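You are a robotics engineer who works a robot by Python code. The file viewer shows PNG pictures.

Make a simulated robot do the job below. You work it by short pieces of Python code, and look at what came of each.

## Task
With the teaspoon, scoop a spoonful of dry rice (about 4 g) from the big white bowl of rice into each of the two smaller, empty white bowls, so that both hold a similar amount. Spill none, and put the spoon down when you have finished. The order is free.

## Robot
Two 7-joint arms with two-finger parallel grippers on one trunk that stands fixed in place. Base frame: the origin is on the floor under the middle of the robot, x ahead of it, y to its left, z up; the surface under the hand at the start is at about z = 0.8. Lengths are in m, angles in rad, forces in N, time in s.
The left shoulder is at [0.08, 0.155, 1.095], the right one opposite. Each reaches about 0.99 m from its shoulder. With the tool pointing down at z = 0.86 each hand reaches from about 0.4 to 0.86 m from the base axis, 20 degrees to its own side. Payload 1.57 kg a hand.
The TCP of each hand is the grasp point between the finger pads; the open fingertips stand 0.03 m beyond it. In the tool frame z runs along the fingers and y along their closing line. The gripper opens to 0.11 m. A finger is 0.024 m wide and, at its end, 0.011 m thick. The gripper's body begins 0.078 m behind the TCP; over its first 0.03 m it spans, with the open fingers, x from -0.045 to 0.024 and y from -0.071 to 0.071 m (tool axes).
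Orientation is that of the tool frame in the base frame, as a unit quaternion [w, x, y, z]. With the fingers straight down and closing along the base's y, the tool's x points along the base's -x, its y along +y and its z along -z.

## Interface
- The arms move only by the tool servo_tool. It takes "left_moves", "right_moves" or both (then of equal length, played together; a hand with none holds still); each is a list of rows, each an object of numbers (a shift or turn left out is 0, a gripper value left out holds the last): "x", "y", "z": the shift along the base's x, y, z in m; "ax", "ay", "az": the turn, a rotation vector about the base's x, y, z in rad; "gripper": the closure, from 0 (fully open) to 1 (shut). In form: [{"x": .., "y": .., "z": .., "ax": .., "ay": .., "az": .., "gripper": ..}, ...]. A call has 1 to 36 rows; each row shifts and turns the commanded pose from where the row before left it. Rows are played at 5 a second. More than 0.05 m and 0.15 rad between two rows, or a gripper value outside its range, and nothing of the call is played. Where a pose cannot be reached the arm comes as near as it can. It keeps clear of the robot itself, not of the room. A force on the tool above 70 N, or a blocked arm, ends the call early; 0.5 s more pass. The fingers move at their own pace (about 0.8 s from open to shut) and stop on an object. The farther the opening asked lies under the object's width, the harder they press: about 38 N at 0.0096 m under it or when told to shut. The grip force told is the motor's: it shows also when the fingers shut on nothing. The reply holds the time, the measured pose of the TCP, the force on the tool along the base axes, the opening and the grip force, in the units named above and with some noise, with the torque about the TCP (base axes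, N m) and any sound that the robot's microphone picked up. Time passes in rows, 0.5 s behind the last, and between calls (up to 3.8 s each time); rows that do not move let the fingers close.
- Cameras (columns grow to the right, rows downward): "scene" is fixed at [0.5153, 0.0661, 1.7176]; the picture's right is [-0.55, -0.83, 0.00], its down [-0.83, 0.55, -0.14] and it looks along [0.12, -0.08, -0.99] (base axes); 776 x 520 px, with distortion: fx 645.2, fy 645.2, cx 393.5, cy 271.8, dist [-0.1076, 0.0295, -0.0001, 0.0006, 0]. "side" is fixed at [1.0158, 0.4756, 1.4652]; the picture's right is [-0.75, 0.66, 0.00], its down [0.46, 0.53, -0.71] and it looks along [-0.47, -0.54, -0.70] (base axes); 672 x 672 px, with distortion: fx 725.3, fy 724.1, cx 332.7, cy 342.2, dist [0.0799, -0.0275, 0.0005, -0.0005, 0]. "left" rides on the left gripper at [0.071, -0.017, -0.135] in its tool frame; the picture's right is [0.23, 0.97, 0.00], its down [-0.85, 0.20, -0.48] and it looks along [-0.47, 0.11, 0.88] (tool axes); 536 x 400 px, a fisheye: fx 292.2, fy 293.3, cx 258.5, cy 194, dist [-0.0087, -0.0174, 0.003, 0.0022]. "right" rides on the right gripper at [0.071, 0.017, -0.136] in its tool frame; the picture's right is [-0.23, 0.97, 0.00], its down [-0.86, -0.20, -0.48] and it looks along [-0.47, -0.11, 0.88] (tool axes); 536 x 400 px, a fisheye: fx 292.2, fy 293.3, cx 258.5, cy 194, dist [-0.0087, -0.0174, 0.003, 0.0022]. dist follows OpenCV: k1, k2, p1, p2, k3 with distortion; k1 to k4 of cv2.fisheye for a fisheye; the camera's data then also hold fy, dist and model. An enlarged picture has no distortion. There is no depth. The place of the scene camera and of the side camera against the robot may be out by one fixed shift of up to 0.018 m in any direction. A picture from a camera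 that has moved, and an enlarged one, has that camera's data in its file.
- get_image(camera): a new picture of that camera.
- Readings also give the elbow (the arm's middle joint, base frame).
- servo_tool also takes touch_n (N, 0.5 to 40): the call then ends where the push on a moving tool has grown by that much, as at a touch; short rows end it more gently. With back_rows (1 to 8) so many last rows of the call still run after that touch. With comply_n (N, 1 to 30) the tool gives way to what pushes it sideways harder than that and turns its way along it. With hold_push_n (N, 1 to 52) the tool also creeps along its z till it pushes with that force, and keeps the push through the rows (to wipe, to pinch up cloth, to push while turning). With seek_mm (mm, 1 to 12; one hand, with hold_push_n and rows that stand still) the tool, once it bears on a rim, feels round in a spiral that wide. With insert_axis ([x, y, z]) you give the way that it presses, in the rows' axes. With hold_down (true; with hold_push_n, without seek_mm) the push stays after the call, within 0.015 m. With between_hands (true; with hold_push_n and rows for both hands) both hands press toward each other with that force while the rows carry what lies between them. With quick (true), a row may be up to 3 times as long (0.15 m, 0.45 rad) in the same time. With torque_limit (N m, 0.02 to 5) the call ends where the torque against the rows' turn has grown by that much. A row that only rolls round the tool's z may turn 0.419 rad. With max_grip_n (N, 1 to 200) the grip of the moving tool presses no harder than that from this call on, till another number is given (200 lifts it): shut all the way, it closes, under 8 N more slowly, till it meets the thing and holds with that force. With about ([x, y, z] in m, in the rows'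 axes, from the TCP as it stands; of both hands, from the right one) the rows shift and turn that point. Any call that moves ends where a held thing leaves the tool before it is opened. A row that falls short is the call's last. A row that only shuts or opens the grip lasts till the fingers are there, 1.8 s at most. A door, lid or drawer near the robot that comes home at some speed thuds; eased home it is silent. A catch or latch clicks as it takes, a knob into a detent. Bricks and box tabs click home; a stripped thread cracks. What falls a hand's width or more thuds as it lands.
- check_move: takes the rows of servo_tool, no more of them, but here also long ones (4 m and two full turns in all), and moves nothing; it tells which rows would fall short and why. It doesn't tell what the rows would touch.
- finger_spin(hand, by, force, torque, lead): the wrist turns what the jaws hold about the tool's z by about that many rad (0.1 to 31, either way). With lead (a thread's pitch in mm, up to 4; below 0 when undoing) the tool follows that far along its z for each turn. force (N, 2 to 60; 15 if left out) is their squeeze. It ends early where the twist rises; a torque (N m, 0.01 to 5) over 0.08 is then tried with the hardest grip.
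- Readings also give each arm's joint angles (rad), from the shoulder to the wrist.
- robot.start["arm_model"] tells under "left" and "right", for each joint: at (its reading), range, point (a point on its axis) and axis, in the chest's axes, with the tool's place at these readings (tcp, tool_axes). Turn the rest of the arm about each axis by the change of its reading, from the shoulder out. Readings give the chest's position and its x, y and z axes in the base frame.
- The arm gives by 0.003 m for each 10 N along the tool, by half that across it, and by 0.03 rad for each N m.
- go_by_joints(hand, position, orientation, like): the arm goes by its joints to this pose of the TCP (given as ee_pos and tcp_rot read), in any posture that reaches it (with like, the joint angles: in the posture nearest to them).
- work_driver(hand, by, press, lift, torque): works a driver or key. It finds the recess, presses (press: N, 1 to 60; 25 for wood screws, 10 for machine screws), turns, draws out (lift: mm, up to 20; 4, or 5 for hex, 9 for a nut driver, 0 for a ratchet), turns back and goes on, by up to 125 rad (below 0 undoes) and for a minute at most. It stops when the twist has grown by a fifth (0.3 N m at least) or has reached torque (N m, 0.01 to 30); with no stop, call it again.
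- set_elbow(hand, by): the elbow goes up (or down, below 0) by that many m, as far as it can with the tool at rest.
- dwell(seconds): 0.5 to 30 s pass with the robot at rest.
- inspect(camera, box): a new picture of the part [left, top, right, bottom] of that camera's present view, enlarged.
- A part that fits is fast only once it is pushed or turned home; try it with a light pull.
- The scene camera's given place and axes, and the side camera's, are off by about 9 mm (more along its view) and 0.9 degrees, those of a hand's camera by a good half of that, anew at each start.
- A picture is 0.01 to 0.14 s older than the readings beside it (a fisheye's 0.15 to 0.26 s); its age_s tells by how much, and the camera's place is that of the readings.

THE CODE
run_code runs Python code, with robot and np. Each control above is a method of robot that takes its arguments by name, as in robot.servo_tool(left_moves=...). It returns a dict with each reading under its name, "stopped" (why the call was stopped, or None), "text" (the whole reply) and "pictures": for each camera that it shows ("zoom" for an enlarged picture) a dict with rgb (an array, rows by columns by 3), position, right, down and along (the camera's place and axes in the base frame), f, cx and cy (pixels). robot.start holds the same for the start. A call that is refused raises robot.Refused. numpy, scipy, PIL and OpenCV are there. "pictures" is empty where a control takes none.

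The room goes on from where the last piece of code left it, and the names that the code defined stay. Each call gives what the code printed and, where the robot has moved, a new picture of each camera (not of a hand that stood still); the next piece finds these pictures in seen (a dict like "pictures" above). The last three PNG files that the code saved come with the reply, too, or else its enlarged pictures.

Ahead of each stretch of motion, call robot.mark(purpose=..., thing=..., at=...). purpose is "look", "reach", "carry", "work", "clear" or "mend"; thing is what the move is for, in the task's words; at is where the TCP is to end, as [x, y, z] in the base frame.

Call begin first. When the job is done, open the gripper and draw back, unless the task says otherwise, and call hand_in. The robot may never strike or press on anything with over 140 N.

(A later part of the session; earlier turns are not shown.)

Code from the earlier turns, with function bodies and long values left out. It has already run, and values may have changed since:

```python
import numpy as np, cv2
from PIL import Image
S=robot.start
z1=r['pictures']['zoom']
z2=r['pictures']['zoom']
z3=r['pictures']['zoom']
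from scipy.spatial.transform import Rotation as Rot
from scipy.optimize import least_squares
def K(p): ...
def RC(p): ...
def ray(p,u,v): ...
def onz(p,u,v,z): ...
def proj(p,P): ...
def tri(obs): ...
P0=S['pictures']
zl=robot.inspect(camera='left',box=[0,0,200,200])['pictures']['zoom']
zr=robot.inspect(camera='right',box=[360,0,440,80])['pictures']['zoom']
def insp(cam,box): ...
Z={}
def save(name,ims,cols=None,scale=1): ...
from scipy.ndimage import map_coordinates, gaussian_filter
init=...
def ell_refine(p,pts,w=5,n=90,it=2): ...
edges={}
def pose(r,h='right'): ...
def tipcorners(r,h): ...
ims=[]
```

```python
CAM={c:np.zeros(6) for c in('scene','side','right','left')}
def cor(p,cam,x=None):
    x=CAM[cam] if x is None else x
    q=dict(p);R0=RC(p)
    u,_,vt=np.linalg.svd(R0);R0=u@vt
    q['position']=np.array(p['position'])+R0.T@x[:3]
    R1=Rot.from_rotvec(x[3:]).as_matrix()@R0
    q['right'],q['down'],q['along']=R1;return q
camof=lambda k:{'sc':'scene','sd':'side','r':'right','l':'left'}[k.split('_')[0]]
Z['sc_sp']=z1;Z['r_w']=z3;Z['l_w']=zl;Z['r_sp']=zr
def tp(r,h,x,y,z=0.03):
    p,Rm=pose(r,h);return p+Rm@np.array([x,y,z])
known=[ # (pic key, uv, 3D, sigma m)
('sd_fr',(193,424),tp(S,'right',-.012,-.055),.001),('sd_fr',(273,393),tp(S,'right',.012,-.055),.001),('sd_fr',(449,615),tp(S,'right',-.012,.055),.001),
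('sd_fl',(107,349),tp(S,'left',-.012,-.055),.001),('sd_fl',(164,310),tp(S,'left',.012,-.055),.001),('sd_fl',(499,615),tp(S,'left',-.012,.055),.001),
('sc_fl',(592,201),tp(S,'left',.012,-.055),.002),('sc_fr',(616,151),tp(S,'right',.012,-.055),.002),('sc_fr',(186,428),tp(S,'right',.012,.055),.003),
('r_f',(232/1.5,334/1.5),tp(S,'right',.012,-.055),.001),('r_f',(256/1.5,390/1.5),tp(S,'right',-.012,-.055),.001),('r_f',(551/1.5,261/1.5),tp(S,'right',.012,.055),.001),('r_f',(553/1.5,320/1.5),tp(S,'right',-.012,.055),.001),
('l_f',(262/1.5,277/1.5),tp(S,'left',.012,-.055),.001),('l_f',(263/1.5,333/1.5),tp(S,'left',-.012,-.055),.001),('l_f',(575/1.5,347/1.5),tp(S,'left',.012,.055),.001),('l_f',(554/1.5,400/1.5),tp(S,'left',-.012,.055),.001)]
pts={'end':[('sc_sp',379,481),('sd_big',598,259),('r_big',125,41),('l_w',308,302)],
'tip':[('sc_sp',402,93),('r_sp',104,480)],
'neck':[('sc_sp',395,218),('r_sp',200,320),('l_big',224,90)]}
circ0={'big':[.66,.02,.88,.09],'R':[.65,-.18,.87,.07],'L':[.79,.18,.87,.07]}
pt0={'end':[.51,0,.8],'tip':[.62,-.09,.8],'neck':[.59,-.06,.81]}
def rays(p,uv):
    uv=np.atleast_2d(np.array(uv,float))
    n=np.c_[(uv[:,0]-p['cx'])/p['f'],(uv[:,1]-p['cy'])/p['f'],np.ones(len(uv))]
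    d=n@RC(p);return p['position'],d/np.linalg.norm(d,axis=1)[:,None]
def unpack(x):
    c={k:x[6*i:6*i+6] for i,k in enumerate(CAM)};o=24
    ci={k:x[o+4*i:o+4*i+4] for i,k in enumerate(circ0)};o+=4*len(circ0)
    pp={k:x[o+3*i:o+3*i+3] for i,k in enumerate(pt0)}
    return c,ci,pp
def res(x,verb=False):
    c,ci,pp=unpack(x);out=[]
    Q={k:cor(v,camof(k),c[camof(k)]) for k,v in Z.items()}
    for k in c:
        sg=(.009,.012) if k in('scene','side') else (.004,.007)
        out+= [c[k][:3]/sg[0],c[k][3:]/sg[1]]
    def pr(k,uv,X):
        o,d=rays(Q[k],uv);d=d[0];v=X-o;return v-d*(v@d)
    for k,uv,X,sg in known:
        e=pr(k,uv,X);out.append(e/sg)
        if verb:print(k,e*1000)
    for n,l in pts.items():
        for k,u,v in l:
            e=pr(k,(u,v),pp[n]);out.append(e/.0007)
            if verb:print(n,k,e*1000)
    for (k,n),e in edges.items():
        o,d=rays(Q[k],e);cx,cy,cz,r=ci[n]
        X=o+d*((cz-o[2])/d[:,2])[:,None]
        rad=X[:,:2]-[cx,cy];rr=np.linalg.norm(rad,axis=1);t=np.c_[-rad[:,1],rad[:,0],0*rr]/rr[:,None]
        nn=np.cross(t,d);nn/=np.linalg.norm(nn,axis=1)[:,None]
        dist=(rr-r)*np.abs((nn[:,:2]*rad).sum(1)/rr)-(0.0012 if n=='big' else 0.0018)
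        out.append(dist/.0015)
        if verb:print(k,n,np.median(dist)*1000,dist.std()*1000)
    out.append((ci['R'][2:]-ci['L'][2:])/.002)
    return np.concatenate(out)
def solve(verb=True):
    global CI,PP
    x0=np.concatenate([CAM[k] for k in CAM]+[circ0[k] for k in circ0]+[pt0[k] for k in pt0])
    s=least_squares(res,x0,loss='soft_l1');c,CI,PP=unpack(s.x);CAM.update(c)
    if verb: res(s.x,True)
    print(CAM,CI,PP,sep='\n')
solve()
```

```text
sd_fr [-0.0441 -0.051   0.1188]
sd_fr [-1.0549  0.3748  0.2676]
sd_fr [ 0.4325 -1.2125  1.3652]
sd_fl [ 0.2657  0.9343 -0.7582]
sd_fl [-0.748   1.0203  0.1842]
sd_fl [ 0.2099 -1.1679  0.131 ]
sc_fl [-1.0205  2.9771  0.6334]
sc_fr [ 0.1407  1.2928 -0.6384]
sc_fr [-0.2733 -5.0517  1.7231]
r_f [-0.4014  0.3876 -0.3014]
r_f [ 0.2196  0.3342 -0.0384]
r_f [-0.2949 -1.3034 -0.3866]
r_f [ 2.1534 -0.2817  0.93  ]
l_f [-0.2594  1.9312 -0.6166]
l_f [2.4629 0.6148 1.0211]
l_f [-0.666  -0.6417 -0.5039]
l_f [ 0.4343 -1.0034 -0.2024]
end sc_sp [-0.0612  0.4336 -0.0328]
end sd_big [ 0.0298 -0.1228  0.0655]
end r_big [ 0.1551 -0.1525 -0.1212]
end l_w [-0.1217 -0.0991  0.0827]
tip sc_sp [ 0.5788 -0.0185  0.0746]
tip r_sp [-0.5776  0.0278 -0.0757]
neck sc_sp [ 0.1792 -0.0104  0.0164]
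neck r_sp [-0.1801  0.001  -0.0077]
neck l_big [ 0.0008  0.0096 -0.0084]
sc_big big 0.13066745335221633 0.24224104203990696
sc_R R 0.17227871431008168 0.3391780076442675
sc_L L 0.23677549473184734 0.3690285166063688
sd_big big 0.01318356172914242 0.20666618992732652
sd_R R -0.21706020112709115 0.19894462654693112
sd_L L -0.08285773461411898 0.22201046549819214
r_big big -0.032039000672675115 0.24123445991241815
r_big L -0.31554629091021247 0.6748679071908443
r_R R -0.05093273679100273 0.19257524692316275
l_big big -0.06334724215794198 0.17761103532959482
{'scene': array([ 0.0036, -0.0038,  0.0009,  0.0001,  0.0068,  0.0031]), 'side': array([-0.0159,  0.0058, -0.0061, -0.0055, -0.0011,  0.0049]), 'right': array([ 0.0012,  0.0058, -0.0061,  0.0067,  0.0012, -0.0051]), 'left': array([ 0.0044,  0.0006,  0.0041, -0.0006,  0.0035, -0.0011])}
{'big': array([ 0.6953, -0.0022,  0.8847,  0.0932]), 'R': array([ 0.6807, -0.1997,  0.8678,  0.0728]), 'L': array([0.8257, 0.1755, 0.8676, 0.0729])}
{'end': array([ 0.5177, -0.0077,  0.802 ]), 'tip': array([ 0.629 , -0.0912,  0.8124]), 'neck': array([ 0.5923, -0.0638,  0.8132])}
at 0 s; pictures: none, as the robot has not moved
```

```python
def C(k): return cor(Z[k],camof(k))
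def fitcirc(obs,x0):
    def f(x):
        out=[]
        for k,uv in obs:
            o,d=rays(C(k),uv);X=o+d*((x[2]-o[2])/d[:,2])[:,None]
            out.append(np.linalg.norm(X[:,:2]-x[:2],axis=1)-x[3])
        return np.concatenate(out)
    s=least_squares(f,x0);return s.x,s.fun.std()
print('rice',fitcirc([('sc_big',[(218,275),(388,113),(559,275),(388,445),(268,158),(508,158),(268,398),(508,398)]),
 ('sd_big',[(117,378),(295,247),(471,372),(185,272),(405,272),(150,455),(440,445)]),
 ('r_big',[(195,222),(262,280),(105,423),(215,375),(50,370)]),('l_big',[(181,250),(255,177),(365,420),(240,360),(438,360)])],[.69,0,.85,.07]))
print('botR',fitcirc([('sc_R',[(242,322),(344,226),(445,322),(344,421)]),('sd_R',[(365,378),(240,445),(470,422)]),('r_R',[(135,275),(225,186),(304,262),(215,354)])],[.68,-.2,.81,.03]))
print('botL',fitcirc([('sc_L',[(317,300),(417,203),(511,295),(412,393)]),('sd_L',[(212,422),(338,306),(460,415),(335,533)])],[.82,.17,.81,.03]))
Z['l_sp']=insp('left',[15,0,90,75])
Z['r_sp2']=insp('right',[385,0,445,40])
Z['sd_sp']=insp('side',[330,300,420,370])
Z['sc_sp2']=insp('scene',[400,230,490,340])
save('a.png',[Z['l_sp'],Z['r_sp2']],scale=1.4);save('b.png',[Z['sd_sp'],Z['sc_sp2']])
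for k in('l_sp','r_sp2','sd_sp','sc_sp2'):print(k,Z[k]['rgb'].shape,Z[k]['f'])
```

```text
rice (array([ 0.6946, -0.0021,  0.8563,  0.0702]), np.float64(0.0009513529586119508))
botR (array([ 0.6807, -0.1998,  0.8096,  0.0345]), np.float64(0.00038494759744386414))
botL (array([0.8257, 0.1754, 0.8099, 0.0343]), np.float64(0.0001215246487518478))
l_sp (536, 536, 3) 666.5
r_sp2 (536, 536, 3) 1269.9
sd_sp (672, 672, 3) 5421.2
sc_sp2 (519, 776, 3) 3037.3
at 0 s; pictures: a.png, b.png
```

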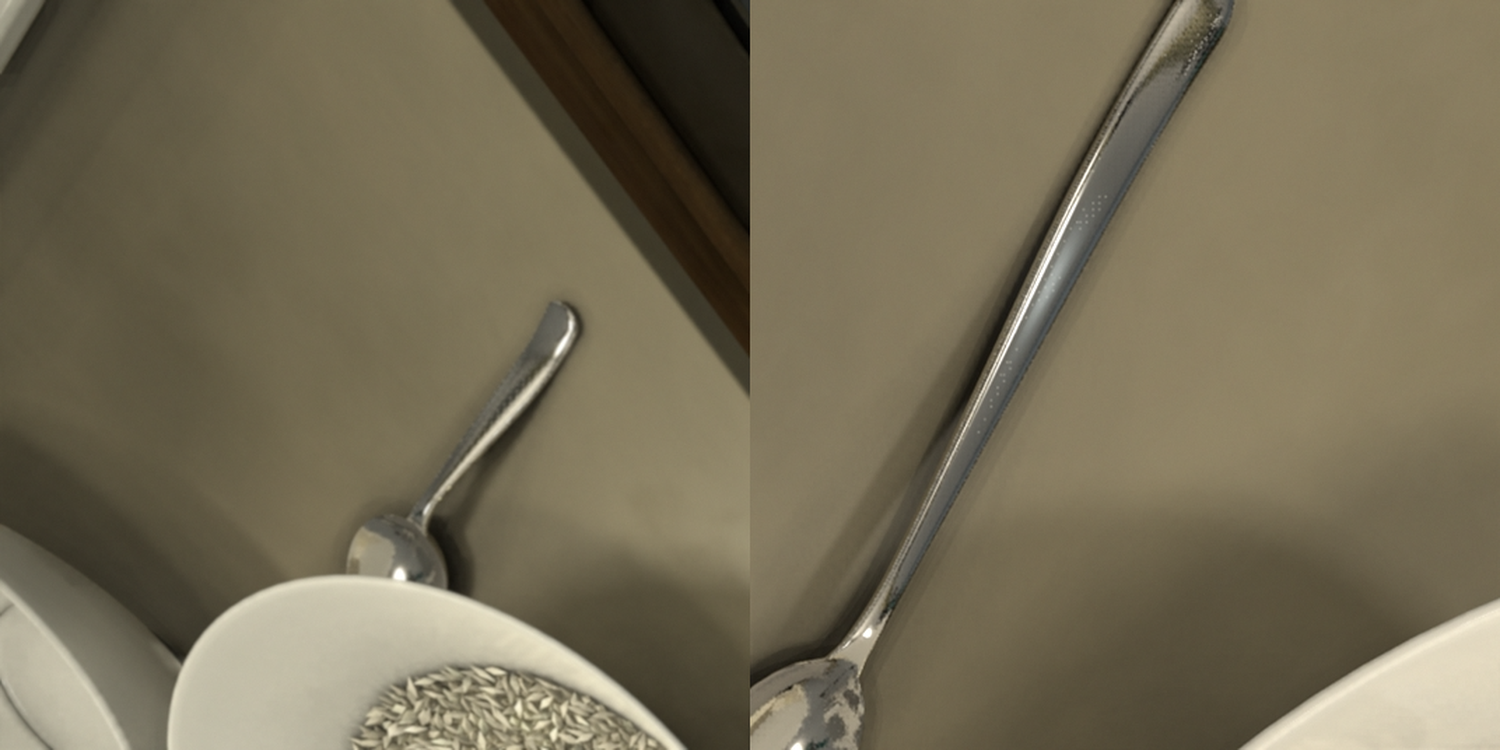

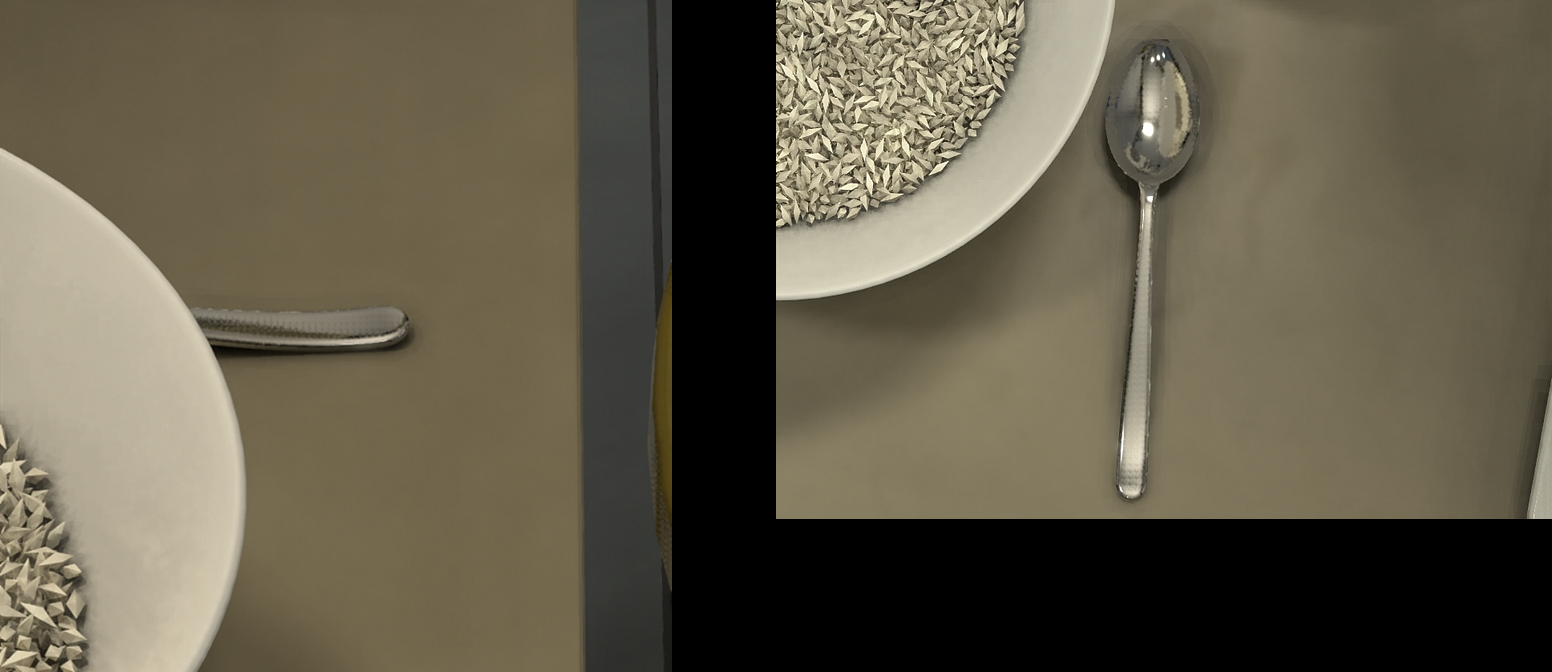

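```python
E=PP['end'].copy();T=PP['tip'].copy()
d0=T-E;d0[2]=0;L=np.linalg.norm(d0);d0/=L;n0=np.array([-d0[1],d0[0],0])
print(L,d0,np.degrees(np.arctan2(d0[1],d0[0])))
def onplane(k,u,v,p0=E,n=n0):
    o,d=rays(C(k),(u,v));d=d[0];return o+d*((p0-o)@n)/(d@n)
def sz(X): return round(float((X-E)@d0),4),round(float((X-E)@n0),4),round(float(X[2]),4)
print('right cam')
for u,v in [(1205,10),(1172,65),(1130,135),(1090,205),(1050,280),(1010,355),(965,440),(925,525),(890,595),(868,635),(850,660)]:
    print(sz(onplane('r_sp2',(u-750)/1.4,v/1.4)))
print('side')
for u,v in [(408,324),(380,327),(340,330),(300,330),(250,328),(205,326)]: print(sz(onplane('sd_sp',u,v)))
print('left')
for u,v in [(566,305),(552,340),(520,385),(485,428),(455,467),(432,500),(417,522)]: print(sz(onplane('l_sp',u/1.4,v/1.4)))
print('widths')
for (u,v),z in [((341,485),.803),((372,485),.803),((345,420),.805),((374,420),.805),((352,330),.81),((376,330),.81),((362,230),.815),((376,230),.815),((330,118),.812),((424,118),.812),((382,39),.812),((373,183),.812),((356,500),.802)]:
    print(sz(onz(C('sc_sp2'),u,v,z)))
# table edge height
for k,uv in (('sd_sp',[(578,20),(583,650)]),('r_big',[(178,2),(425,297)]),('sc_sp',[(2,490),(115,518)])):
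    print(k,[onz(C(k),u,v,.80) for u,v in uv])
```

```text
0.1391235380457288 [ 0.7998 -0.6003  0.    ] -36.88841854080048
right cam
(0.0037, 0.0, 0.8018)
(0.0103, -0.0, 0.8017)
(0.019, -0.0, 0.8016)
(0.028, -0.0, 0.8021)
(0.0383, -0.0, 0.8038)
(0.0487, -0.0, 0.8054)
(0.0609, -0.0, 0.8075)
(0.0736, -0.0, 0.8114)
(0.0842, -0.0, 0.8139)
(0.0902, -0.0, 0.8146)
(0.0939, -0.0, 0.8136)
side
(-0.0, 0.0, 0.8025)
(0.005, -0.0, 0.8021)
(0.0121, -0.0, 0.8019)
(0.0193, 0.0, 0.8023)
(0.0283, -0.0, 0.8034)
(0.0363, 0.0, 0.8045)
left
(0.0003, -0.0, 0.8043)
(0.0132, -0.0, 0.8023)
(0.032, -0.0, 0.8045)
(0.0509, -0.0, 0.8081)
(0.0681, -0.0, 0.8108)
(0.0828, -0.0, 0.8123)
(0.0928, -0.0, 0.8132)
widths
(0.0039, 0.0038, 0.803)
(0.0045, -0.0054, 0.803)
(0.0233, 0.0038, 0.805)
(0.0239, -0.0049, 0.805)
(0.05, 0.0035, 0.81)
(0.0505, -0.0037, 0.81)
(0.0797, 0.0024, 0.815)
(0.08, -0.0018, 0.815)
(0.1135, 0.0138, 0.812)
(0.1153, -0.0146, 0.812)
(0.1388, -0.0006, 0.812)
(0.0946, -0.0003, 0.812)
(-0.0002, -0.001, 0.802)
sd_sp [array([ 0.4329, -0.0485,  0.8   ]), array([0.5492, 0.067 , 0.8   ])]
r_big [array([0.5061, 0.0236, 0.8   ]), array([0.7378, 0.2558, 0.8   ])]
sc_sp [array([0.5886, 0.1057, 0.8   ]), array([0.5582, 0.0774, 0.8   ])]
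at 0 s; pictures: none, as the robot has not moved
```

```python
sc=cor(P0['scene'],'scene');sd=cor(P0['side'],'side')
print('kettle base',[onz(sc,u,v,.815) for u,v in[(190,95),(245,138),(307,80)]])
print('kettle top',[onz(sc,u,v,1.0) for u,v in[(165,10),(210,55),(262,15),(120,38)]])
print('kettle top sd',[onz(sd,u,v,1.0) for u,v in[(70,420),(20,378),(10,480)]])
print('jug base',[onz(sd,u,v,.805) for u,v in[(38,320),(80,337),(122,310)]],[onz(sc,u,v,.805) for u,v in[(465,70),(500,105)]])
print('jug handle',tri([(sc,527,50),(sd,110,190)]),tri([(sc,517,97),(sd,130,270)]))
print('jug rim',[onz(sd,u,v,1.0) for u,v in[(-2,185),(40,156),(85,172),(45,200)]])
print('scale',[onz(sc,u,v,.815) for u,v in[(545,205),(660,225),(640,375),(522,352)]])
AM=S['arm_model'];CH=np.array(S['chest position']);CA=np.array(S['chest axes'])
def fk(q,h='right',full=False):
    m=AM[h];Rr=np.eye(3);t=np.zeros(3);Pj=[];Aj=[]
    for i in range(7):
        p=Rr@np.array(m['point'][i])+t;a=Rr@np.array(m['axis'][i]);a/=np.linalg.norm(a)
        Pj.append(CH+CA.T@p);Aj.append(CA.T@a)
        Ri=Rot.from_rotvec(a*(q[i]-m['at'][i])).as_matrix()
        Rr=Ri@Rr;t=Ri@(t-p)+p
    p=CH+CA.T@(Rr@np.array(m['tcp'])+t);Rt=CA.T@Rr@np.array(m['tool_axes']).T
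    return (p,Rt,np.array(Pj),np.array(Aj)) if full else (p,Rt)
print(fk(S['right_joint angles']),pose(S))
def ik(p,Rt,q0,h='right'):
    q=np.array(q0,float);lo,hi=np.array(AM[h]['range']).T
    for it in range(60):
        pp,RR,Pj,Aj=fk(q,h,True)
        e=np.r_[p-pp,Rot.from_matrix(Rt@RR.T).as_rotvec()*.3]
        if np.linalg.norm(e)<1e-4:break
        J=np.r_[np.cross(Aj,pp-Pj).T,Aj.T*.3]
        dq=J.T@np.linalg.solve(J@J.T+1e-4*np.eye(6),e)
        q=np.clip(q+dq*min(1,.3/np.abs(dq).max()),lo+.02,hi-.02)
    return q,np.linalg.norm(e)
```

```text
kettle base [array([1.019 , 0.1044, 0.815 ]), array([0.9135, 0.0695, 0.815 ]), array([ 0.9399, -0.0548,  0.815 ])]
kettle top [array([1.0322, 0.0663, 1.    ]), array([0.9471, 0.0496, 1.    ]), array([ 0.9569, -0.03  ,  1.    ]), array([1.0318, 0.1314, 1.    ])]
kettle top sd [array([0.9386, 0.0399, 1.    ]), array([ 0.9485, -0.0314,  1.    ]), array([0.9991, 0.0647, 1.    ])]
jug base [array([ 0.8502, -0.3273,  0.805 ]), array([ 0.8244, -0.2615,  0.805 ]), array([ 0.757 , -0.2733,  0.805 ])] [array([ 0.8267, -0.2642,  0.805 ]), array([ 0.7517, -0.2764,  0.805 ])]
jug handle (array([ 0.7393, -0.2716,  0.99  ]), [0.0065, 0.0065]) (array([ 0.7323, -0.2816,  0.8578]), [0.0033, 0.0033])
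jug rim [array([ 0.8352, -0.3378,  1.    ]), array([ 0.7698, -0.3686,  1.    ]), array([ 0.7461, -0.3011,  1.    ]), array([ 0.8087, -0.2753,  1.    ])]
scale [array([ 0.5886, -0.2403,  0.815 ]), array([ 0.4725, -0.3651,  0.815 ]), array([ 0.3152, -0.2135,  0.815 ]), array([ 0.4342, -0.0925,  0.815 ])]
(array([ 0.6438, -0.2521,  1.0221]), array([[-1.    , -0.0015,  0.0039],
       [-0.0015,  1.    ,  0.0003],
       [-0.0039,  0.0003, -1.    ]])) (array([ 0.6466, -0.2537,  1.0214]), array([[-1.,  0.,  0.],
       [ 0.,  1.,  0.],
       [ 0.,  0., -1.]]))
at 0 s; pictures: none, as the robot has not moved
```

```python
TZ=0.800
def Rs(yaw,pitch=0,roll=0): return Rot.from_euler('ZYX',[yaw,pitch,roll],degrees=True).as_matrix()
def grip_tf(al,sc_,h=0.0005):
    a=np.radians(al);zt=np.array([np.sin(a),0,-np.cos(a)]);yt=np.array([0,1.,0]);xt=np.cross(yt,zt)
    corner=np.array([sc_-0.117,0,-0.0125+h])
    return corner-0.012*xt-0.03*zt,np.c_[xt,yt,zt]
def box(xs,ys,zs,n=3): return np.array([[x,y,z] for x in np.linspace(*xs,n) for y in np.linspace(*ys,n) for z in np.linspace(*zs,n+2)])
GP=np.r_[box((-.012,.012),(-.015,.015),(0,.03)),box((-.014,.014),(-.024,.024),(-.078,0)),box((-.045,.024),(-.071,.071),(-.108,-.078),5),box((-.045,.035),(-.071,.071),(-.17,-.108),5),box((.05,.095),(-.005,.04),(-.17,-.125)),box((-.05,.05),(-.05,.05),(-.29,-.17))]
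prof=np.array([[0,.802],[.019,.802],[.028,.803],[.04,.805],[.06,.809],[.08,.8135],[.09,.8145],[.094,.813]])
ss=np.linspace(0,.094,24)
HP=np.array([[s-.117,y*np.interp(s,[0,.02,.08],[.0045,.0045,.002]),np.interp(s,*prof.T)-.8125-.0013] for s in ss for y in(-1,1)])
tt=np.linspace(0,2*np.pi,16,endpoint=False)
BP=np.array([[.0225*r*np.cos(t),.014*r*np.sin(t),-.0115*(1-r*r)-.001] for r in(0,.4,.7,.85,1) for t in tt])
SP=np.r_[HP,BP]
BOW={'big':(CI['big'][:2],np.array([[0,.808],[.03,.81],[.045,.826],[.058,.841],[.0702,.8563],[.092,.885]])),
 'R':(CI['R'][:2],np.array([[0,.81],[.034,.81],[.052,.822],[.064,.842],[.0715,.869]])),
 'L':(CI['L'][:2],np.array([[0,.81],[.034,.81],[.052,.822],[.064,.842],[.0715,.869]]))}
def bowl_d(P,n):
    c,pf=BOW[n];q=np.c_[np.linalg.norm(P[:,:2]-c,axis=1),P[:,2]];best=np.full(len(P),9.)
    for a,b in zip(pf[:-1],pf[1:]):
        t=np.clip((q-a)@(b-a)/((b-a)@(b-a)),0,1);best=np.minimum(best,np.linalg.norm(q-a-t[:,None]*(b-a),axis=1))
    under=(q[:,0]<pf[-1,0])&(q[:,1]<np.interp(q[:,0],*pf.T))
    return np.where(under,-best,best).min()
def cyl_d(P,c,r,z0,z1):
    a=np.linalg.norm(P[:,:2]-c,axis=1)-r;b=np.maximum(z0-P[:,2],P[:,2]-z1)
    return np.where((a<0)&(b<0),np.maximum(a,b),np.hypot(np.maximum(a,0),np.maximum(b,0))).min()
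def box_d(P,lo,hi): return np.linalg.norm(np.maximum(np.maximum(np.array(lo)-P,P-np.array(hi)),0),axis=1).min()
def clear(p,Rt,ps=None,Rsp=None):
    G=p+GP@Rt.T;o={}
    o['g_bowl']=min(bowl_d(G,n) for n in BOW)
    if ps is not None:
        Q=ps+SP@Rsp.T;o['s_bowl']=min(bowl_d(Q,n) for n in BOW)
    o['obst']=min(cyl_d(G,[.985,.015],.09,.8,1.05),cyl_d(G,[.8,-.315],.06,.8,1.02),cyl_d(G,[.74,-.275],.02,.8,1.01))
    o['left']=box_d(G,[.53,.222,1.035],[.68,.37,1.4])
    return {k:round(float(v),3) for k,v in o.items()}
xy=np.array([[.0225*np.cos(t),.014*np.sin(t)] for t in np.linspace(0,2*np.pi,72)])
NR=np.c_[-2*.0105*xy[:,0]/.0225**2,-2*.0105*xy[:,1]/.014**2,np.ones(72)];NR/=np.linalg.norm(NR,axis=1)[:,None]
def empt(Rsp): return np.degrees(np.arccos((NR@Rsp[2]).max()))
def tool(ps,Rsp,G): return ps+Rsp@G[0],Rsp@G[1]
sp0=E+d0*.117;sp0[2]=.8125;yaw0=np.degrees(np.arctan2(d0[1],d0[0]))
for al in (30,35,40):
    G=grip_tf(al,.042)
    qg,e=ik(*tool(sp0,Rs(yaw0),G),S['right_joint angles']);print('al',al,'grasp',qg,e)
    for n,yaw in(('R',10),('L',25)):
        c=BOW[n][0];q1,e=ik(*tool(np.r_[c,.9],Rs(yaw),G),S['right_joint angles']);print(n,'level',q1,e)
        out=[]
        for dy in range(-170,171,10):
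          for pit in(40,50,60,70,80):
            for rol in range(-160,161,20):
                R1=Rs(yaw+dy,pit,rol)
                if not 42<empt(R1)<55 or R1[2,2]>.3:continue
                p,Rt=tool(np.r_[c,.855],R1,G);w=p-.243*Rt[:,2]
                if np.linalg.norm(w-[.08,-.155,1.095])>.70: continue
                ang=np.degrees(Rot.from_matrix(R1@Rs(yaw).T).magnitude())
                out.append((ang,dy,pit,rol))
        out.sort();k=0
        for ang,dy,pit,rol in out:
            R1=Rs(yaw+dy,pit,rol);ps=np.r_[c,.855];cl=clear(*tool(ps,R1,G),ps,R1)
            if min(cl.values())<.02:continue
            q=q1
            rv=Rot.from_matrix(R1@Rs(yaw).T).as_rotvec()
            for t in np.linspace(.1,1,10): q,e=ik(*tool(np.r_[c,.9-.045*t],Rot.from_rotvec(rv*t).as_matrix()@Rs(yaw),G),q)
            print('  ',round(ang),dy,pit,rol,round(empt(R1)),cl,q.round(2),round(e,4));k+=1
            if k>4:break
```

```text
al 30 grasp [-1.0822  0.9787 -0.7503  2.1474 -0.2922  0.0871  1.5276] 2.0612679495195295e-06
R level [ 0.252   0.4589  0.0839  2.1817 -0.1991 -0.0145 -0.2033] 1.4354809626215535e-05
   91 -30 70 -80 42 {'g_bowl': 0.033, 's_bowl': 0.024, 'obst': 0.079, 'left': 0.128} [-0.46  1.2  -0.42  1.09 -0.6   1.56 -0.44] 0.0
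   94 -20 70 -80 42 {'g_bowl': 0.028, 's_bowl': 0.024, 'obst': 0.078, 'left': 0.116} [-0.54  1.12 -0.46  1.3  -0.67  1.36 -0.45] 0.0
   97 -50 70 -100 49 {'g_bowl': 0.03, 's_bowl': 0.024, 'obst': 0.08, 'left': 0.122} [-0.46  1.31 -0.46  0.93 -0.61  1.7  -0.48] 0.0
   98 -10 70 -80 42 {'g_bowl': 0.038, 's_bowl': 0.024, 'obst': 0.075, 'left': 0.122} [-0.62  1.06 -0.51  1.48 -0.76  1.17 -0.44] 0.0
   99 -20 80 -80 45 {'g_bowl': 0.04, 's_bowl': 0.023, 'obst': 0.067, 'left': 0.123} [-0.42  1.17 -0.34  1.12 -0.71  1.54 -0.63] 0.0
L level [-0.404   0.9199  0.016   1.4058 -0.3594  0.3744  0.2417] 1.9238754798292423e-06
   125 -40 70 80 42 {'g_bowl': 0.028, 's_bowl': 0.024, 'obst': 0.05, 'left': 0.122} [0.07 1.18 0.48 1.12 0.64 0.61 1.  ] 0.0
   128 -20 70 100 49 {'g_bowl': 0.02, 's_bowl': 0.024, 'obst': 0.045, 'left': 0.145} [0.16 1.24 0.58 1.12 0.68 0.65 0.88] 0.0
   131 -50 70 80 42 {'g_bowl': 0.029, 's_bowl': 0.024, 'obst': 0.067, 'left': 0.103} [0.11 1.14 0.57 1.3  0.71 0.33 0.99] 0.0
   138 -60 70 80 42 {'g_bowl': 0.04, 's_bowl': 0.024, 'obst': 0.085, 'left': 0.085} [0.16 1.15 0.7  1.42 0.71 0.04 1.02] 0.0
   138 -50 80 80 45 {'g_bowl': 0.04, 's_bowl': 0.023, 'obst': 0.05, 'left': 0.111} [0.04 1.16 0.44 1.14 0.73 0.56 1.19] 0.0
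al 35 grasp [-1.195   1.0693 -0.8313  2.1691 -0.2504  0.0448  1.5779] 3.0543820469082745e-05
R level [ 0.3196  0.4581  0.1349  2.246  -0.1983 -0.1567 -0.2355] 1.3533293446373956e-06
   89 -40 70 -80 42 {'g_bowl': 0.05, 's_bowl': 0.024, 'obst': 0.069, 'left': 0.159} [-0.44  1.23 -0.5   0.96 -0.43  1.63 -0.44] 0.0
   91 -30 70 -80 42 {'g_bowl': 0.041, 's_bowl': 0.024, 'obst': 0.08, 'left': 0.129} [-0.52  1.15 -0.53  1.18 -0.49  1.43 -0.48] 0.0
   94 -20 70 -80 42 {'g_bowl': 0.038, 's_bowl': 0.024, 'obst': 0.078, 'left': 0.124} [-0.61  1.09 -0.58  1.37 -0.56  1.23 -0.51] 0.0
   95 -30 80 -80 45 {'g_bowl': 0.054, 's_bowl': 0.023, 'obst': 0.07, 'left': 0.152} [-0.38  1.2  -0.37  0.97 -0.56  1.62 -0.64] 0.0
   96 -50 60 -100 49 {'g_bowl': 0.023, 's_bowl': 0.024, 'obst': 0.092, 'left': 0.103} [-0.65  1.31 -0.72  1.13 -0.43  1.47 -0.38] 0.0
L level [-0.4406  0.8934 -0.0472  1.5039 -0.3757  0.2104  0.2862] 6.307852675061199e-06
   117 -10 60 100 49 {'g_bowl': 0.022, 's_bowl': 0.024, 'obst': 0.046, 'left': 0.148} [0.19 1.27 0.65 1.1  0.55 0.69 0.74] 0.0
   119 -30 70 80 42 {'g_bowl': 0.04, 's_bowl': 0.024, 'obst': 0.034, 'left': 0.126} [-0.01  1.22  0.39  0.92  0.52  0.84  1.07] 0.0
   125 -40 70 80 42 {'g_bowl': 0.038, 's_bowl': 0.024, 'obst': 0.054, 'left': 0.109} [0.01 1.13 0.41 1.14 0.6  0.58 1.09] 0.0
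   128 -20 70 100 49 {'g_bowl': 0.029, 's_bowl': 0.024, 'obst': 0.049, 'left': 0.133} [0.12 1.19 0.55 1.15 0.63 0.59 0.97] 0.0
   131 -50 70 80 42 {'g_bowl': 0.039, 's_bowl': 0.024, 'obst': 0.07, 'left': 0.092} [0.02 1.08 0.46 1.3  0.66 0.32 1.13] 0.0
al 40 grasp [-1.2943  1.1672 -0.8936  2.1841 -0.1786  0.0165  1.6018] 9.351287182453582e-07
R level [ 0.3888  0.4685  0.1844  2.3046 -0.2189 -0.3017 -0.2528] 3.8883682021906074e-05
   89 -40 70 -80 42 {'g_bowl': 0.051, 's_bowl': 0.024, 'obst': 0.081, 'left': 0.157} [-0.5   1.19 -0.61  1.07 -0.32  1.5  -0.48] 0.0
   91 -30 70 -80 42 {'g_bowl': 0.049, 's_bowl': 0.024, 'obst': 0.08, 'left': 0.134} [-0.59  1.12 -0.64  1.26 -0.38  1.3  -0.54] 0.0
   94 -20 70 -80 42 {'g_bowl': 0.048, 's_bowl': 0.024, 'obst': 0.079, 'left': 0.134} [-0.67  1.07 -0.69  1.43 -0.44  1.11 -0.59] 0.0
   95 -30 80 -80 45 {'g_bowl': 0.061, 's_bowl': 0.023, 'obst': 0.07, 'left': 0.157} [-0.41  1.14 -0.43  1.05 -0.48  1.52 -0.66] 0.0
   95 -60 60 -100 49 {'g_bowl': 0.037, 's_bowl': 0.024, 'obst': 0.084, 'left': 0.117} [-0.61  1.36 -0.82  0.98 -0.24  1.58 -0.42] 0.0
L level [-0.497   0.8805 -0.1351  1.5905 -0.3498  0.0435  0.3009] 6.750547520913869e-07
   113 -10 50 100 48 {'g_bowl': 0.02, 's_bowl': 0.026, 'obst': 0.068, 'left': 0.139} [0.34 1.29 0.85 1.32 0.41 0.41 0.6 ] 0.0
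   117 -10 60 100 49 {'g_bowl': 0.031, 's_bowl': 0.024, 'obst': 0.052, 'left': 0.134} [0.18 1.21 0.63 1.17 0.5  0.6  0.81] 0.0
   119 -30 70 80 42 {'g_bowl': 0.049, 's_bowl': 0.024, 'obst': 0.04, 'left': 0.113} [-0.06  1.17  0.31  0.96  0.51  0.8   1.13] 0.0
   122 -10 70 100 49 {'g_bowl': 0.041, 's_bowl': 0.024, 'obst': 0.032, 'left': 0.139} [0.04 1.22 0.43 0.95 0.53 0.83 1.05] 0.0
   122 -20 60 100 49 {'g_bowl': 0.022, 's_bowl': 0.024, 'obst': 0.071, 'left': 0.111} [0.24 1.18 0.73 1.36 0.53 0.3  0.83] 0.0
at 0 s; pictures: none, as the robot has not moved
```

```python
def rows_for(cur,targets,grip=None):
    """cur=(p,R); targets=list of (p,R) -> incremental rows"""
    rows=[];p,Rm=cur
    for i,(p1,R1) in enumerate(targets):
        dp=p1-p;rv=Rot.from_matrix(R1@Rm.T).as_rotvec()
        row=dict(x=float(dp[0]),y=float(dp[1]),z=float(dp[2]),ax=float(rv[0]),ay=float(rv[1]),az=float(rv[2]))
        if grip is not None: row['gripper']=float(grip[i])
        rows.append(row);p,Rm=p1,R1
    return rows
cB=CI['big'][:2];cR=CI['R'][:2];cL=CI['L'][:2]
for al in (20,25):
    G=grip_tf(al,.040)
    q,e=ik(*tool(sp0,Rs(yaw0),G),S['right_joint angles']);print('al',al,'grasp',q.round(2),e)
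    seq=[('grasp',sp0,Rs(yaw0)),('up',sp0+[0,0,.1],Rs(yaw0)),('dip',np.r_[cB,.85],Rs(15,45)),('out',np.r_[cB+[.03,.01],.9],Rs(15,0)),('R',np.r_[cR,.895],Rs(10,0)),('Rd',np.r_[cR,.855],Rs(-15,75,-85)),
     ('over',np.r_[cR+[0,.1],.93],Rs(15,45)),('dip',np.r_[cB,.85],Rs(15,45)),('out',np.r_[cB+[.03,.01],.9],Rs(15,0)),('L',np.r_[cL,.895],Rs(25,0)),('Ld',np.r_[cL,.855],Rs(-40,75,85))]
    for n,ps,R1 in seq:
        t=tool(ps,R1,G);q,e=ik(*t,q);print(n,q.round(2),round(e,4),clear(*t,ps,R1),round(empt(R1)))
    tg=[tool(ps,R1,G) for n,ps,R1 in seq]
    print(robot.check_move(right_moves=rows_for(pose(S),tg[:6]))['text'])
    print(robot.check_move(right_moves=rows_for(pose(S),tg[:2]+tg[7:]))['text'])
```

```text
al 20 grasp [-0.82  0.84 -0.54  2.09 -0.31  0.2   1.38] 8.625651610531882e-07
grasp [-0.82  0.84 -0.54  2.09 -0.31  0.2   1.38] 0.0 {'g_bowl': 0.034, 's_bowl': 0.05, 'obst': 0.262, 'left': 0.143} 43
up [-0.87  0.6  -0.56  2.08 -0.33  0.44  1.33] 0.0 {'g_bowl': 0.039, 's_bowl': 0.023, 'obst': 0.262, 'left': 0.143} 43
dip [-0.22  1.12  0.06  0.91 -0.19  1.59  0.08] 0.0 {'g_bowl': 0.028, 's_bowl': 0.024, 'obst': 0.107, 'left': 0.15} 2
out [-0.29  0.65 -0.04  1.85 -0.35  0.35  0.28] 0.0 {'g_bowl': 0.036, 's_bowl': 0.007, 'obst': 0.186, 'left': 0.163} 43
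R [ 0.22  0.5   0.1   2.05 -0.35  0.26 -0.03] 0.0 {'g_bowl': 0.015, 's_bowl': 0.018, 'obst': 0.087, 'left': 0.363} 43
Rd [-0.38  1.25 -0.22  1.05 -0.89  1.71 -0.48] 0.0 {'g_bowl': 0.013, 's_bowl': 0.023, 'obst': 0.073, 'left': 0.12} 45
over [-0.13  0.91  0.    1.07 -0.2   1.63 -0.06] 0.0001 {'g_bowl': 0.083, 's_bowl': 0.028, 'obst': 0.104, 'left': 0.24} 2
dip [-0.24  1.12  0.03  0.91 -0.16  1.59  0.07] 0.0 {'g_bowl': 0.028, 's_bowl': 0.024, 'obst': 0.107, 'left': 0.15} 2
out [-0.31  0.65 -0.07  1.85 -0.3   0.35  0.24] 0.0 {'g_bowl': 0.036, 's_bowl': 0.007, 'obst': 0.186, 'left': 0.163} 43
L [-0.39  1.01  0.06  1.18 -0.29  0.68  0.15] 0.0 {'g_bowl': 0.015, 's_bowl': 0.018, 'obst': 0.107, 'left': 0.033} 43
Ld [ 0.43  1.54  1.26  1.49  0.76 -0.27  0.56] 0.0 {'g_bowl': 0.032, 's_bowl': 0.023, 'obst': 0.093, 'left': 0.091} 45
every row is in reach
every row is in reach
al 25 grasp [-0.96  0.9  -0.65  2.12 -0.31  0.14  1.47] 3.787707727318497e-05
grasp [-0.96  0.9  -0.65  2.12 -0.31  0.14  1.47] 0.0 {'g_bowl': 0.038, 's_bowl': 0.05, 'obst': 0.264, 'left': 0.141} 43
up [-1.02  0.65 -0.7   2.12 -0.36  0.37  1.4 ] 0.0 {'g_bowl': 0.04, 's_bowl': 0.023, 'obst': 0.264, 'left': 0.135} 43
dip [-0.23  1.03  0.06  1.06 -0.19  1.45  0.09] 0.0 {'g_bowl': 0.028, 's_bowl': 0.024, 'obst': 0.127, 'left': 0.15} 2
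out [-0.34  0.63 -0.12  1.93 -0.38  0.2   0.32] 0.0 {'g_bowl': 0.036, 's_bowl': 0.007, 'obst': 0.186, 'left': 0.166} 43
R [ 0.26  0.48  0.11  2.12 -0.45  0.12  0.06] 0.0001 {'g_bowl': 0.015, 's_bowl': 0.018, 'obst': 0.097, 'left': 0.365} 43
Rd [-0.37  1.18 -0.18  1.12 -0.9   1.64 -0.45] 0.0 {'g_bowl': 0.023, 's_bowl': 0.023, 'obst': 0.074, 'left': 0.116} 45
over [-0.12  0.83  0.03  1.18 -0.21  1.51 -0.04] 0.0 {'g_bowl': 0.085, 's_bowl': 0.028, 'obst': 0.106, 'left': 0.241} 2
dip [-0.23  1.03  0.05  1.06 -0.19  1.45  0.09] 0.0 {'g_bowl': 0.028, 's_bowl': 0.024, 'obst': 0.127, 'left': 0.15} 2
out [-0.34  0.63 -0.12  1.93 -0.37  0.2   0.32] 0.0 {'g_bowl': 0.036, 's_bowl': 0.007, 'obst': 0.186, 'left': 0.166} 43
L [-0.38  0.96  0.07  1.31 -0.36  0.53  0.21] 0.0 {'g_bowl': 0.015, 's_bowl': 0.018, 'obst': 0.115, 'left': 0.033} 43
Ld [ 0.34  1.35  1.06  1.49  0.71 -0.23  0.85] 0.0 {'g_bowl': 0.042, 's_bowl': 0.023, 'obst': 0.096, 'left': 0.08} 45
every row is in reach
every row is in reach
at 0 s; pictures: scene, side
```

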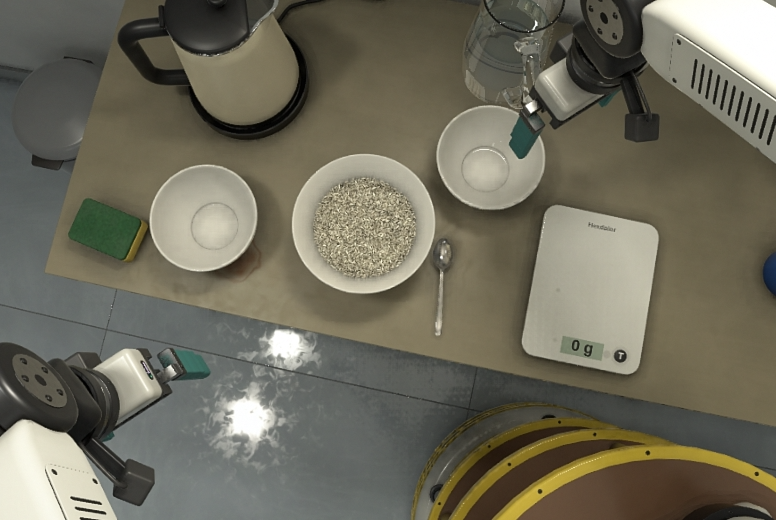

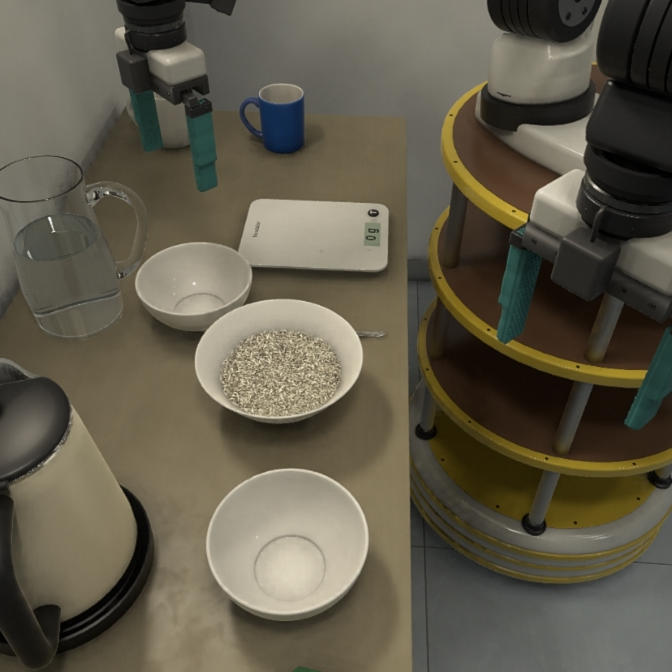

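```python
AL=22;SC=.040
G0=grip_tf(AL,SC)
pg,Rg=tool(sp0,Rs(yaw0),G0);print('grasp',pg)
def ease(n,a=0.3):
    t=np.linspace(0,1,2001);v=np.minimum(1,np.minimum(t,1-t)/a);v=np.sin(v*np.pi/2)**2 if False else v
    s=np.cumsum(v);s/=s[-1];return np.interp(np.arange(1,n+1)/n,t,s)
def slerp(R0,R1,t): return Rot.from_rotvec(Rot.from_matrix(R1@R0.T).as_rotvec()*t).as_matrix()@R0
CMD=pose(S);LOG=[]
def brief(r):
    print('t',r['time_s'],'stopped',r['stopped'],'pos',r['right_ee_pos'],'F',r['right_wrist_force'],'T',r['right_ft_torque'],'w',r['right_width'],'g',r['right_grasp_force'],'q',r['right_joint angles'])
def go(tg,grip=None,**kw):
    global CMD,last
    rows=rows_for(CMD,tg,grip)
    last=robot.servo_tool(right_moves=rows,**kw);LOG.append(last)
    p,Rm=pose(last)
    print('err',(p-tg[-1][0])*1000,np.degrees(Rot.from_matrix(Rm@tg[-1][1].T).as_rotvec()))
    CMD=tg[-1] if not last['stopped'] else (p,Rm)
    brief(last);return last
pre=pg+np.array([0,0,.035])
p0,R0=CMD
ctrl=np.array([pre[0],pre[1]-.02,pre[2]+.09])
ts=ease(12)
tg=[((1-t)**2*p0+2*t*(1-t)*ctrl+t*t*pre,slerp(R0,Rg,t)) for t in ts]
print([clear(*t)['g_bowl'] for t in tg],[round(np.linalg.norm(a[0]-b[0]),3) for a,b in zip(tg[1:],tg)])
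robot.mark(purpose='reach',thing='teaspoon',at=pg.tolist())
r=go(tg,grip=[min(1,(i+1)/6)*.72 for i in range(12)])
print(r['text'])
Z['r_pre']=insp('right',[170,90,350,270])
Z['sd_pre']=insp('side',[310,240,440,370])
save('a.png',[Z['r_pre'],Z['sd_pre']])
```

```text
grasp [ 0.5496 -0.0316  0.8328]
[0.12, 0.114, 0.102, 0.088, 0.077, 0.056, 0.041, 0.033, 0.033, 0.031, 0.032, 0.032] [np.float64(0.022), np.float64(0.035), np.float64(0.044), np.float64(0.041), np.float64(0.036), np.float64(0.032), np.float64(0.028), np.float64(0.024), np.float64(0.016), np.float64(0.009), np.float64(0.003)]
err [-1.5313  0.9952 -0.3108] [ 0.1903 -0.1628  0.2516]
t 3.5 stopped None pos [0.5481, -0.0306, 0.8675] F [-0.3, 0.6, -0.1] T [0.0, -0.03, -0.03] w 0.0309 g 0.1 q [-0.885, 0.757, -0.572, 2.124, -0.421, 0.25, 1.491]
time_s: 3.5
left_ee_pos: [0.6249, 0.2984, 1.071]
left_tcp_rot: [0.0, 0.0, 1.0, -0.001]
left_wrist_force: [0.5, 0.2, -0.7]
left_ft_torque: [-0.04, 0.0, 0.01]
left_width: 0.1097
left_grasp_force: 0.2
left_joint angles: [0.159, 0.473, -0.047, 1.47, -0.147, 1.171, -0.145]
left_elbow: [0.2907, 0.2425, 1.4168]
right_ee_pos: [0.5481, -0.0306, 0.8675]
right_tcp_rot: [0.182, 0.309, 0.932, -0.058]
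right_wrist_force: [-0.3, 0.6, -0.1]
right_ft_torque: [0.0, -0.03, -0.03]
right_width: 0.0309
right_grasp_force: 0.1
right_joint angles: [-0.885, 0.757, -0.572, 2.124, -0.421, 0.25, 1.491]
right_elbow: [0.2807, 0.0123, 1.3895]
right joints allow a turn about the tool's z of: [2.618, -5.236]
chest position: [0.0839, 0.002, 1.095]
chest axes: [[1.0, 0.0, -0.0033], [0.0, 1.0, -0.001], [0.0033, 0.001, 1.0]]
at 4 s; pictures: scene, right, side, a.png
```

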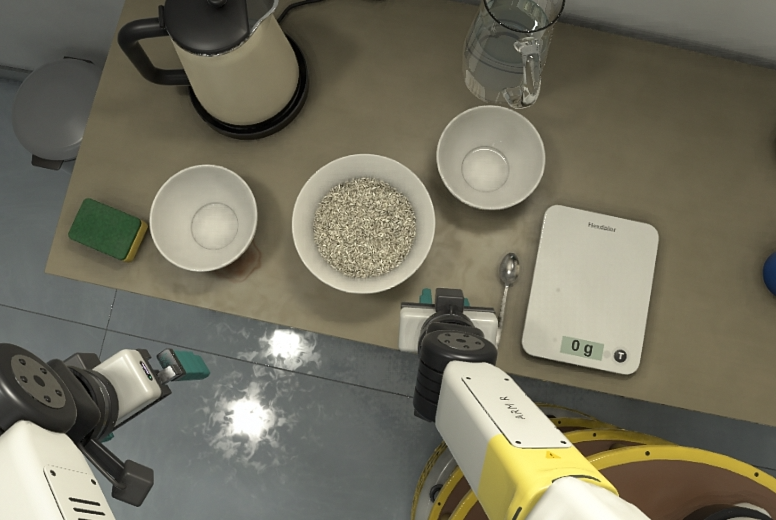

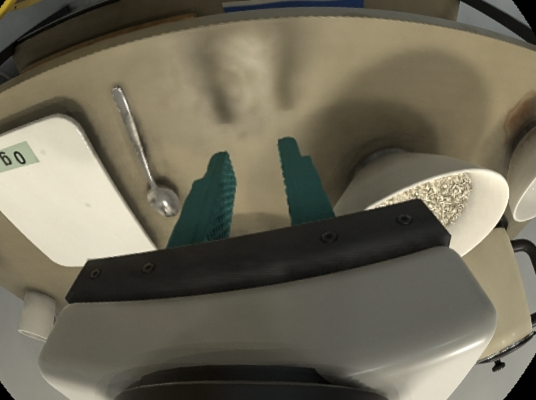

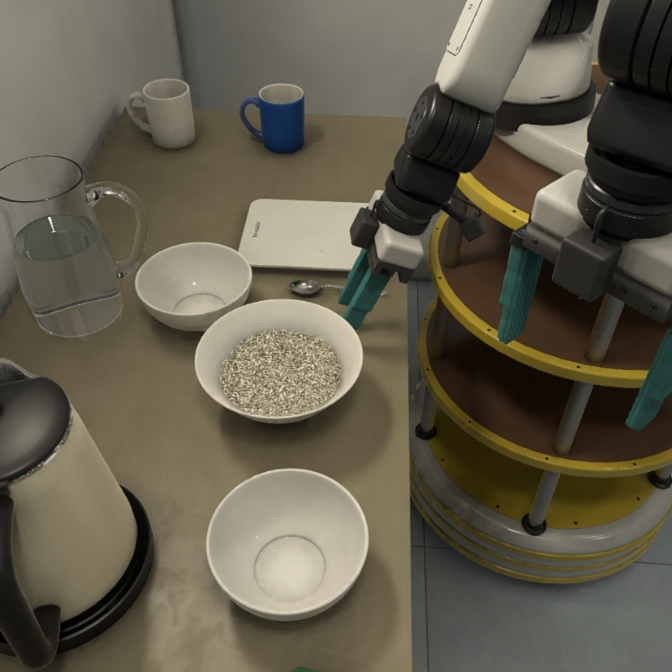

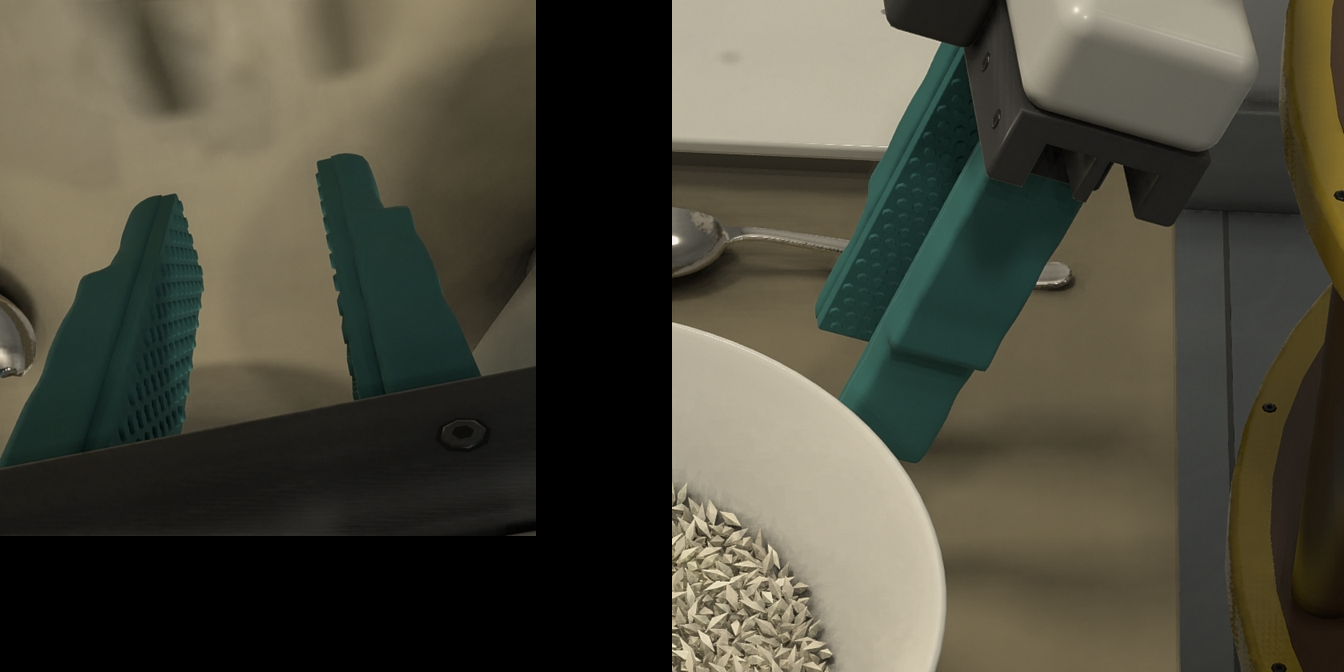

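```python
Z['sc_n']=insp('scene',[450,240,570,360])
Z['sd_n']=insp('side',[280,235,400,345])
Z['r_n']=insp('right',[70,75,220,230])
save('a.png',[Z['sc_n'],Z['sd_n']]);save('b.png',[Z['r_n']],scale=1.6)
a=P0['scene']['rgb'].astype(float);b=seen['scene']['rgb'].astype(float)
a2=P0['side']['rgb'].astype(float);b2=seen['side']['rgb'].astype(float)
save('c.png',[np.clip(128+(b-a)*2,0,255).astype(np.uint8),np.clip(128+(b2-a2)*2,0,255).astype(np.uint8)])
```

```text
at 4 s; pictures: a.png, b.png, c.png
```

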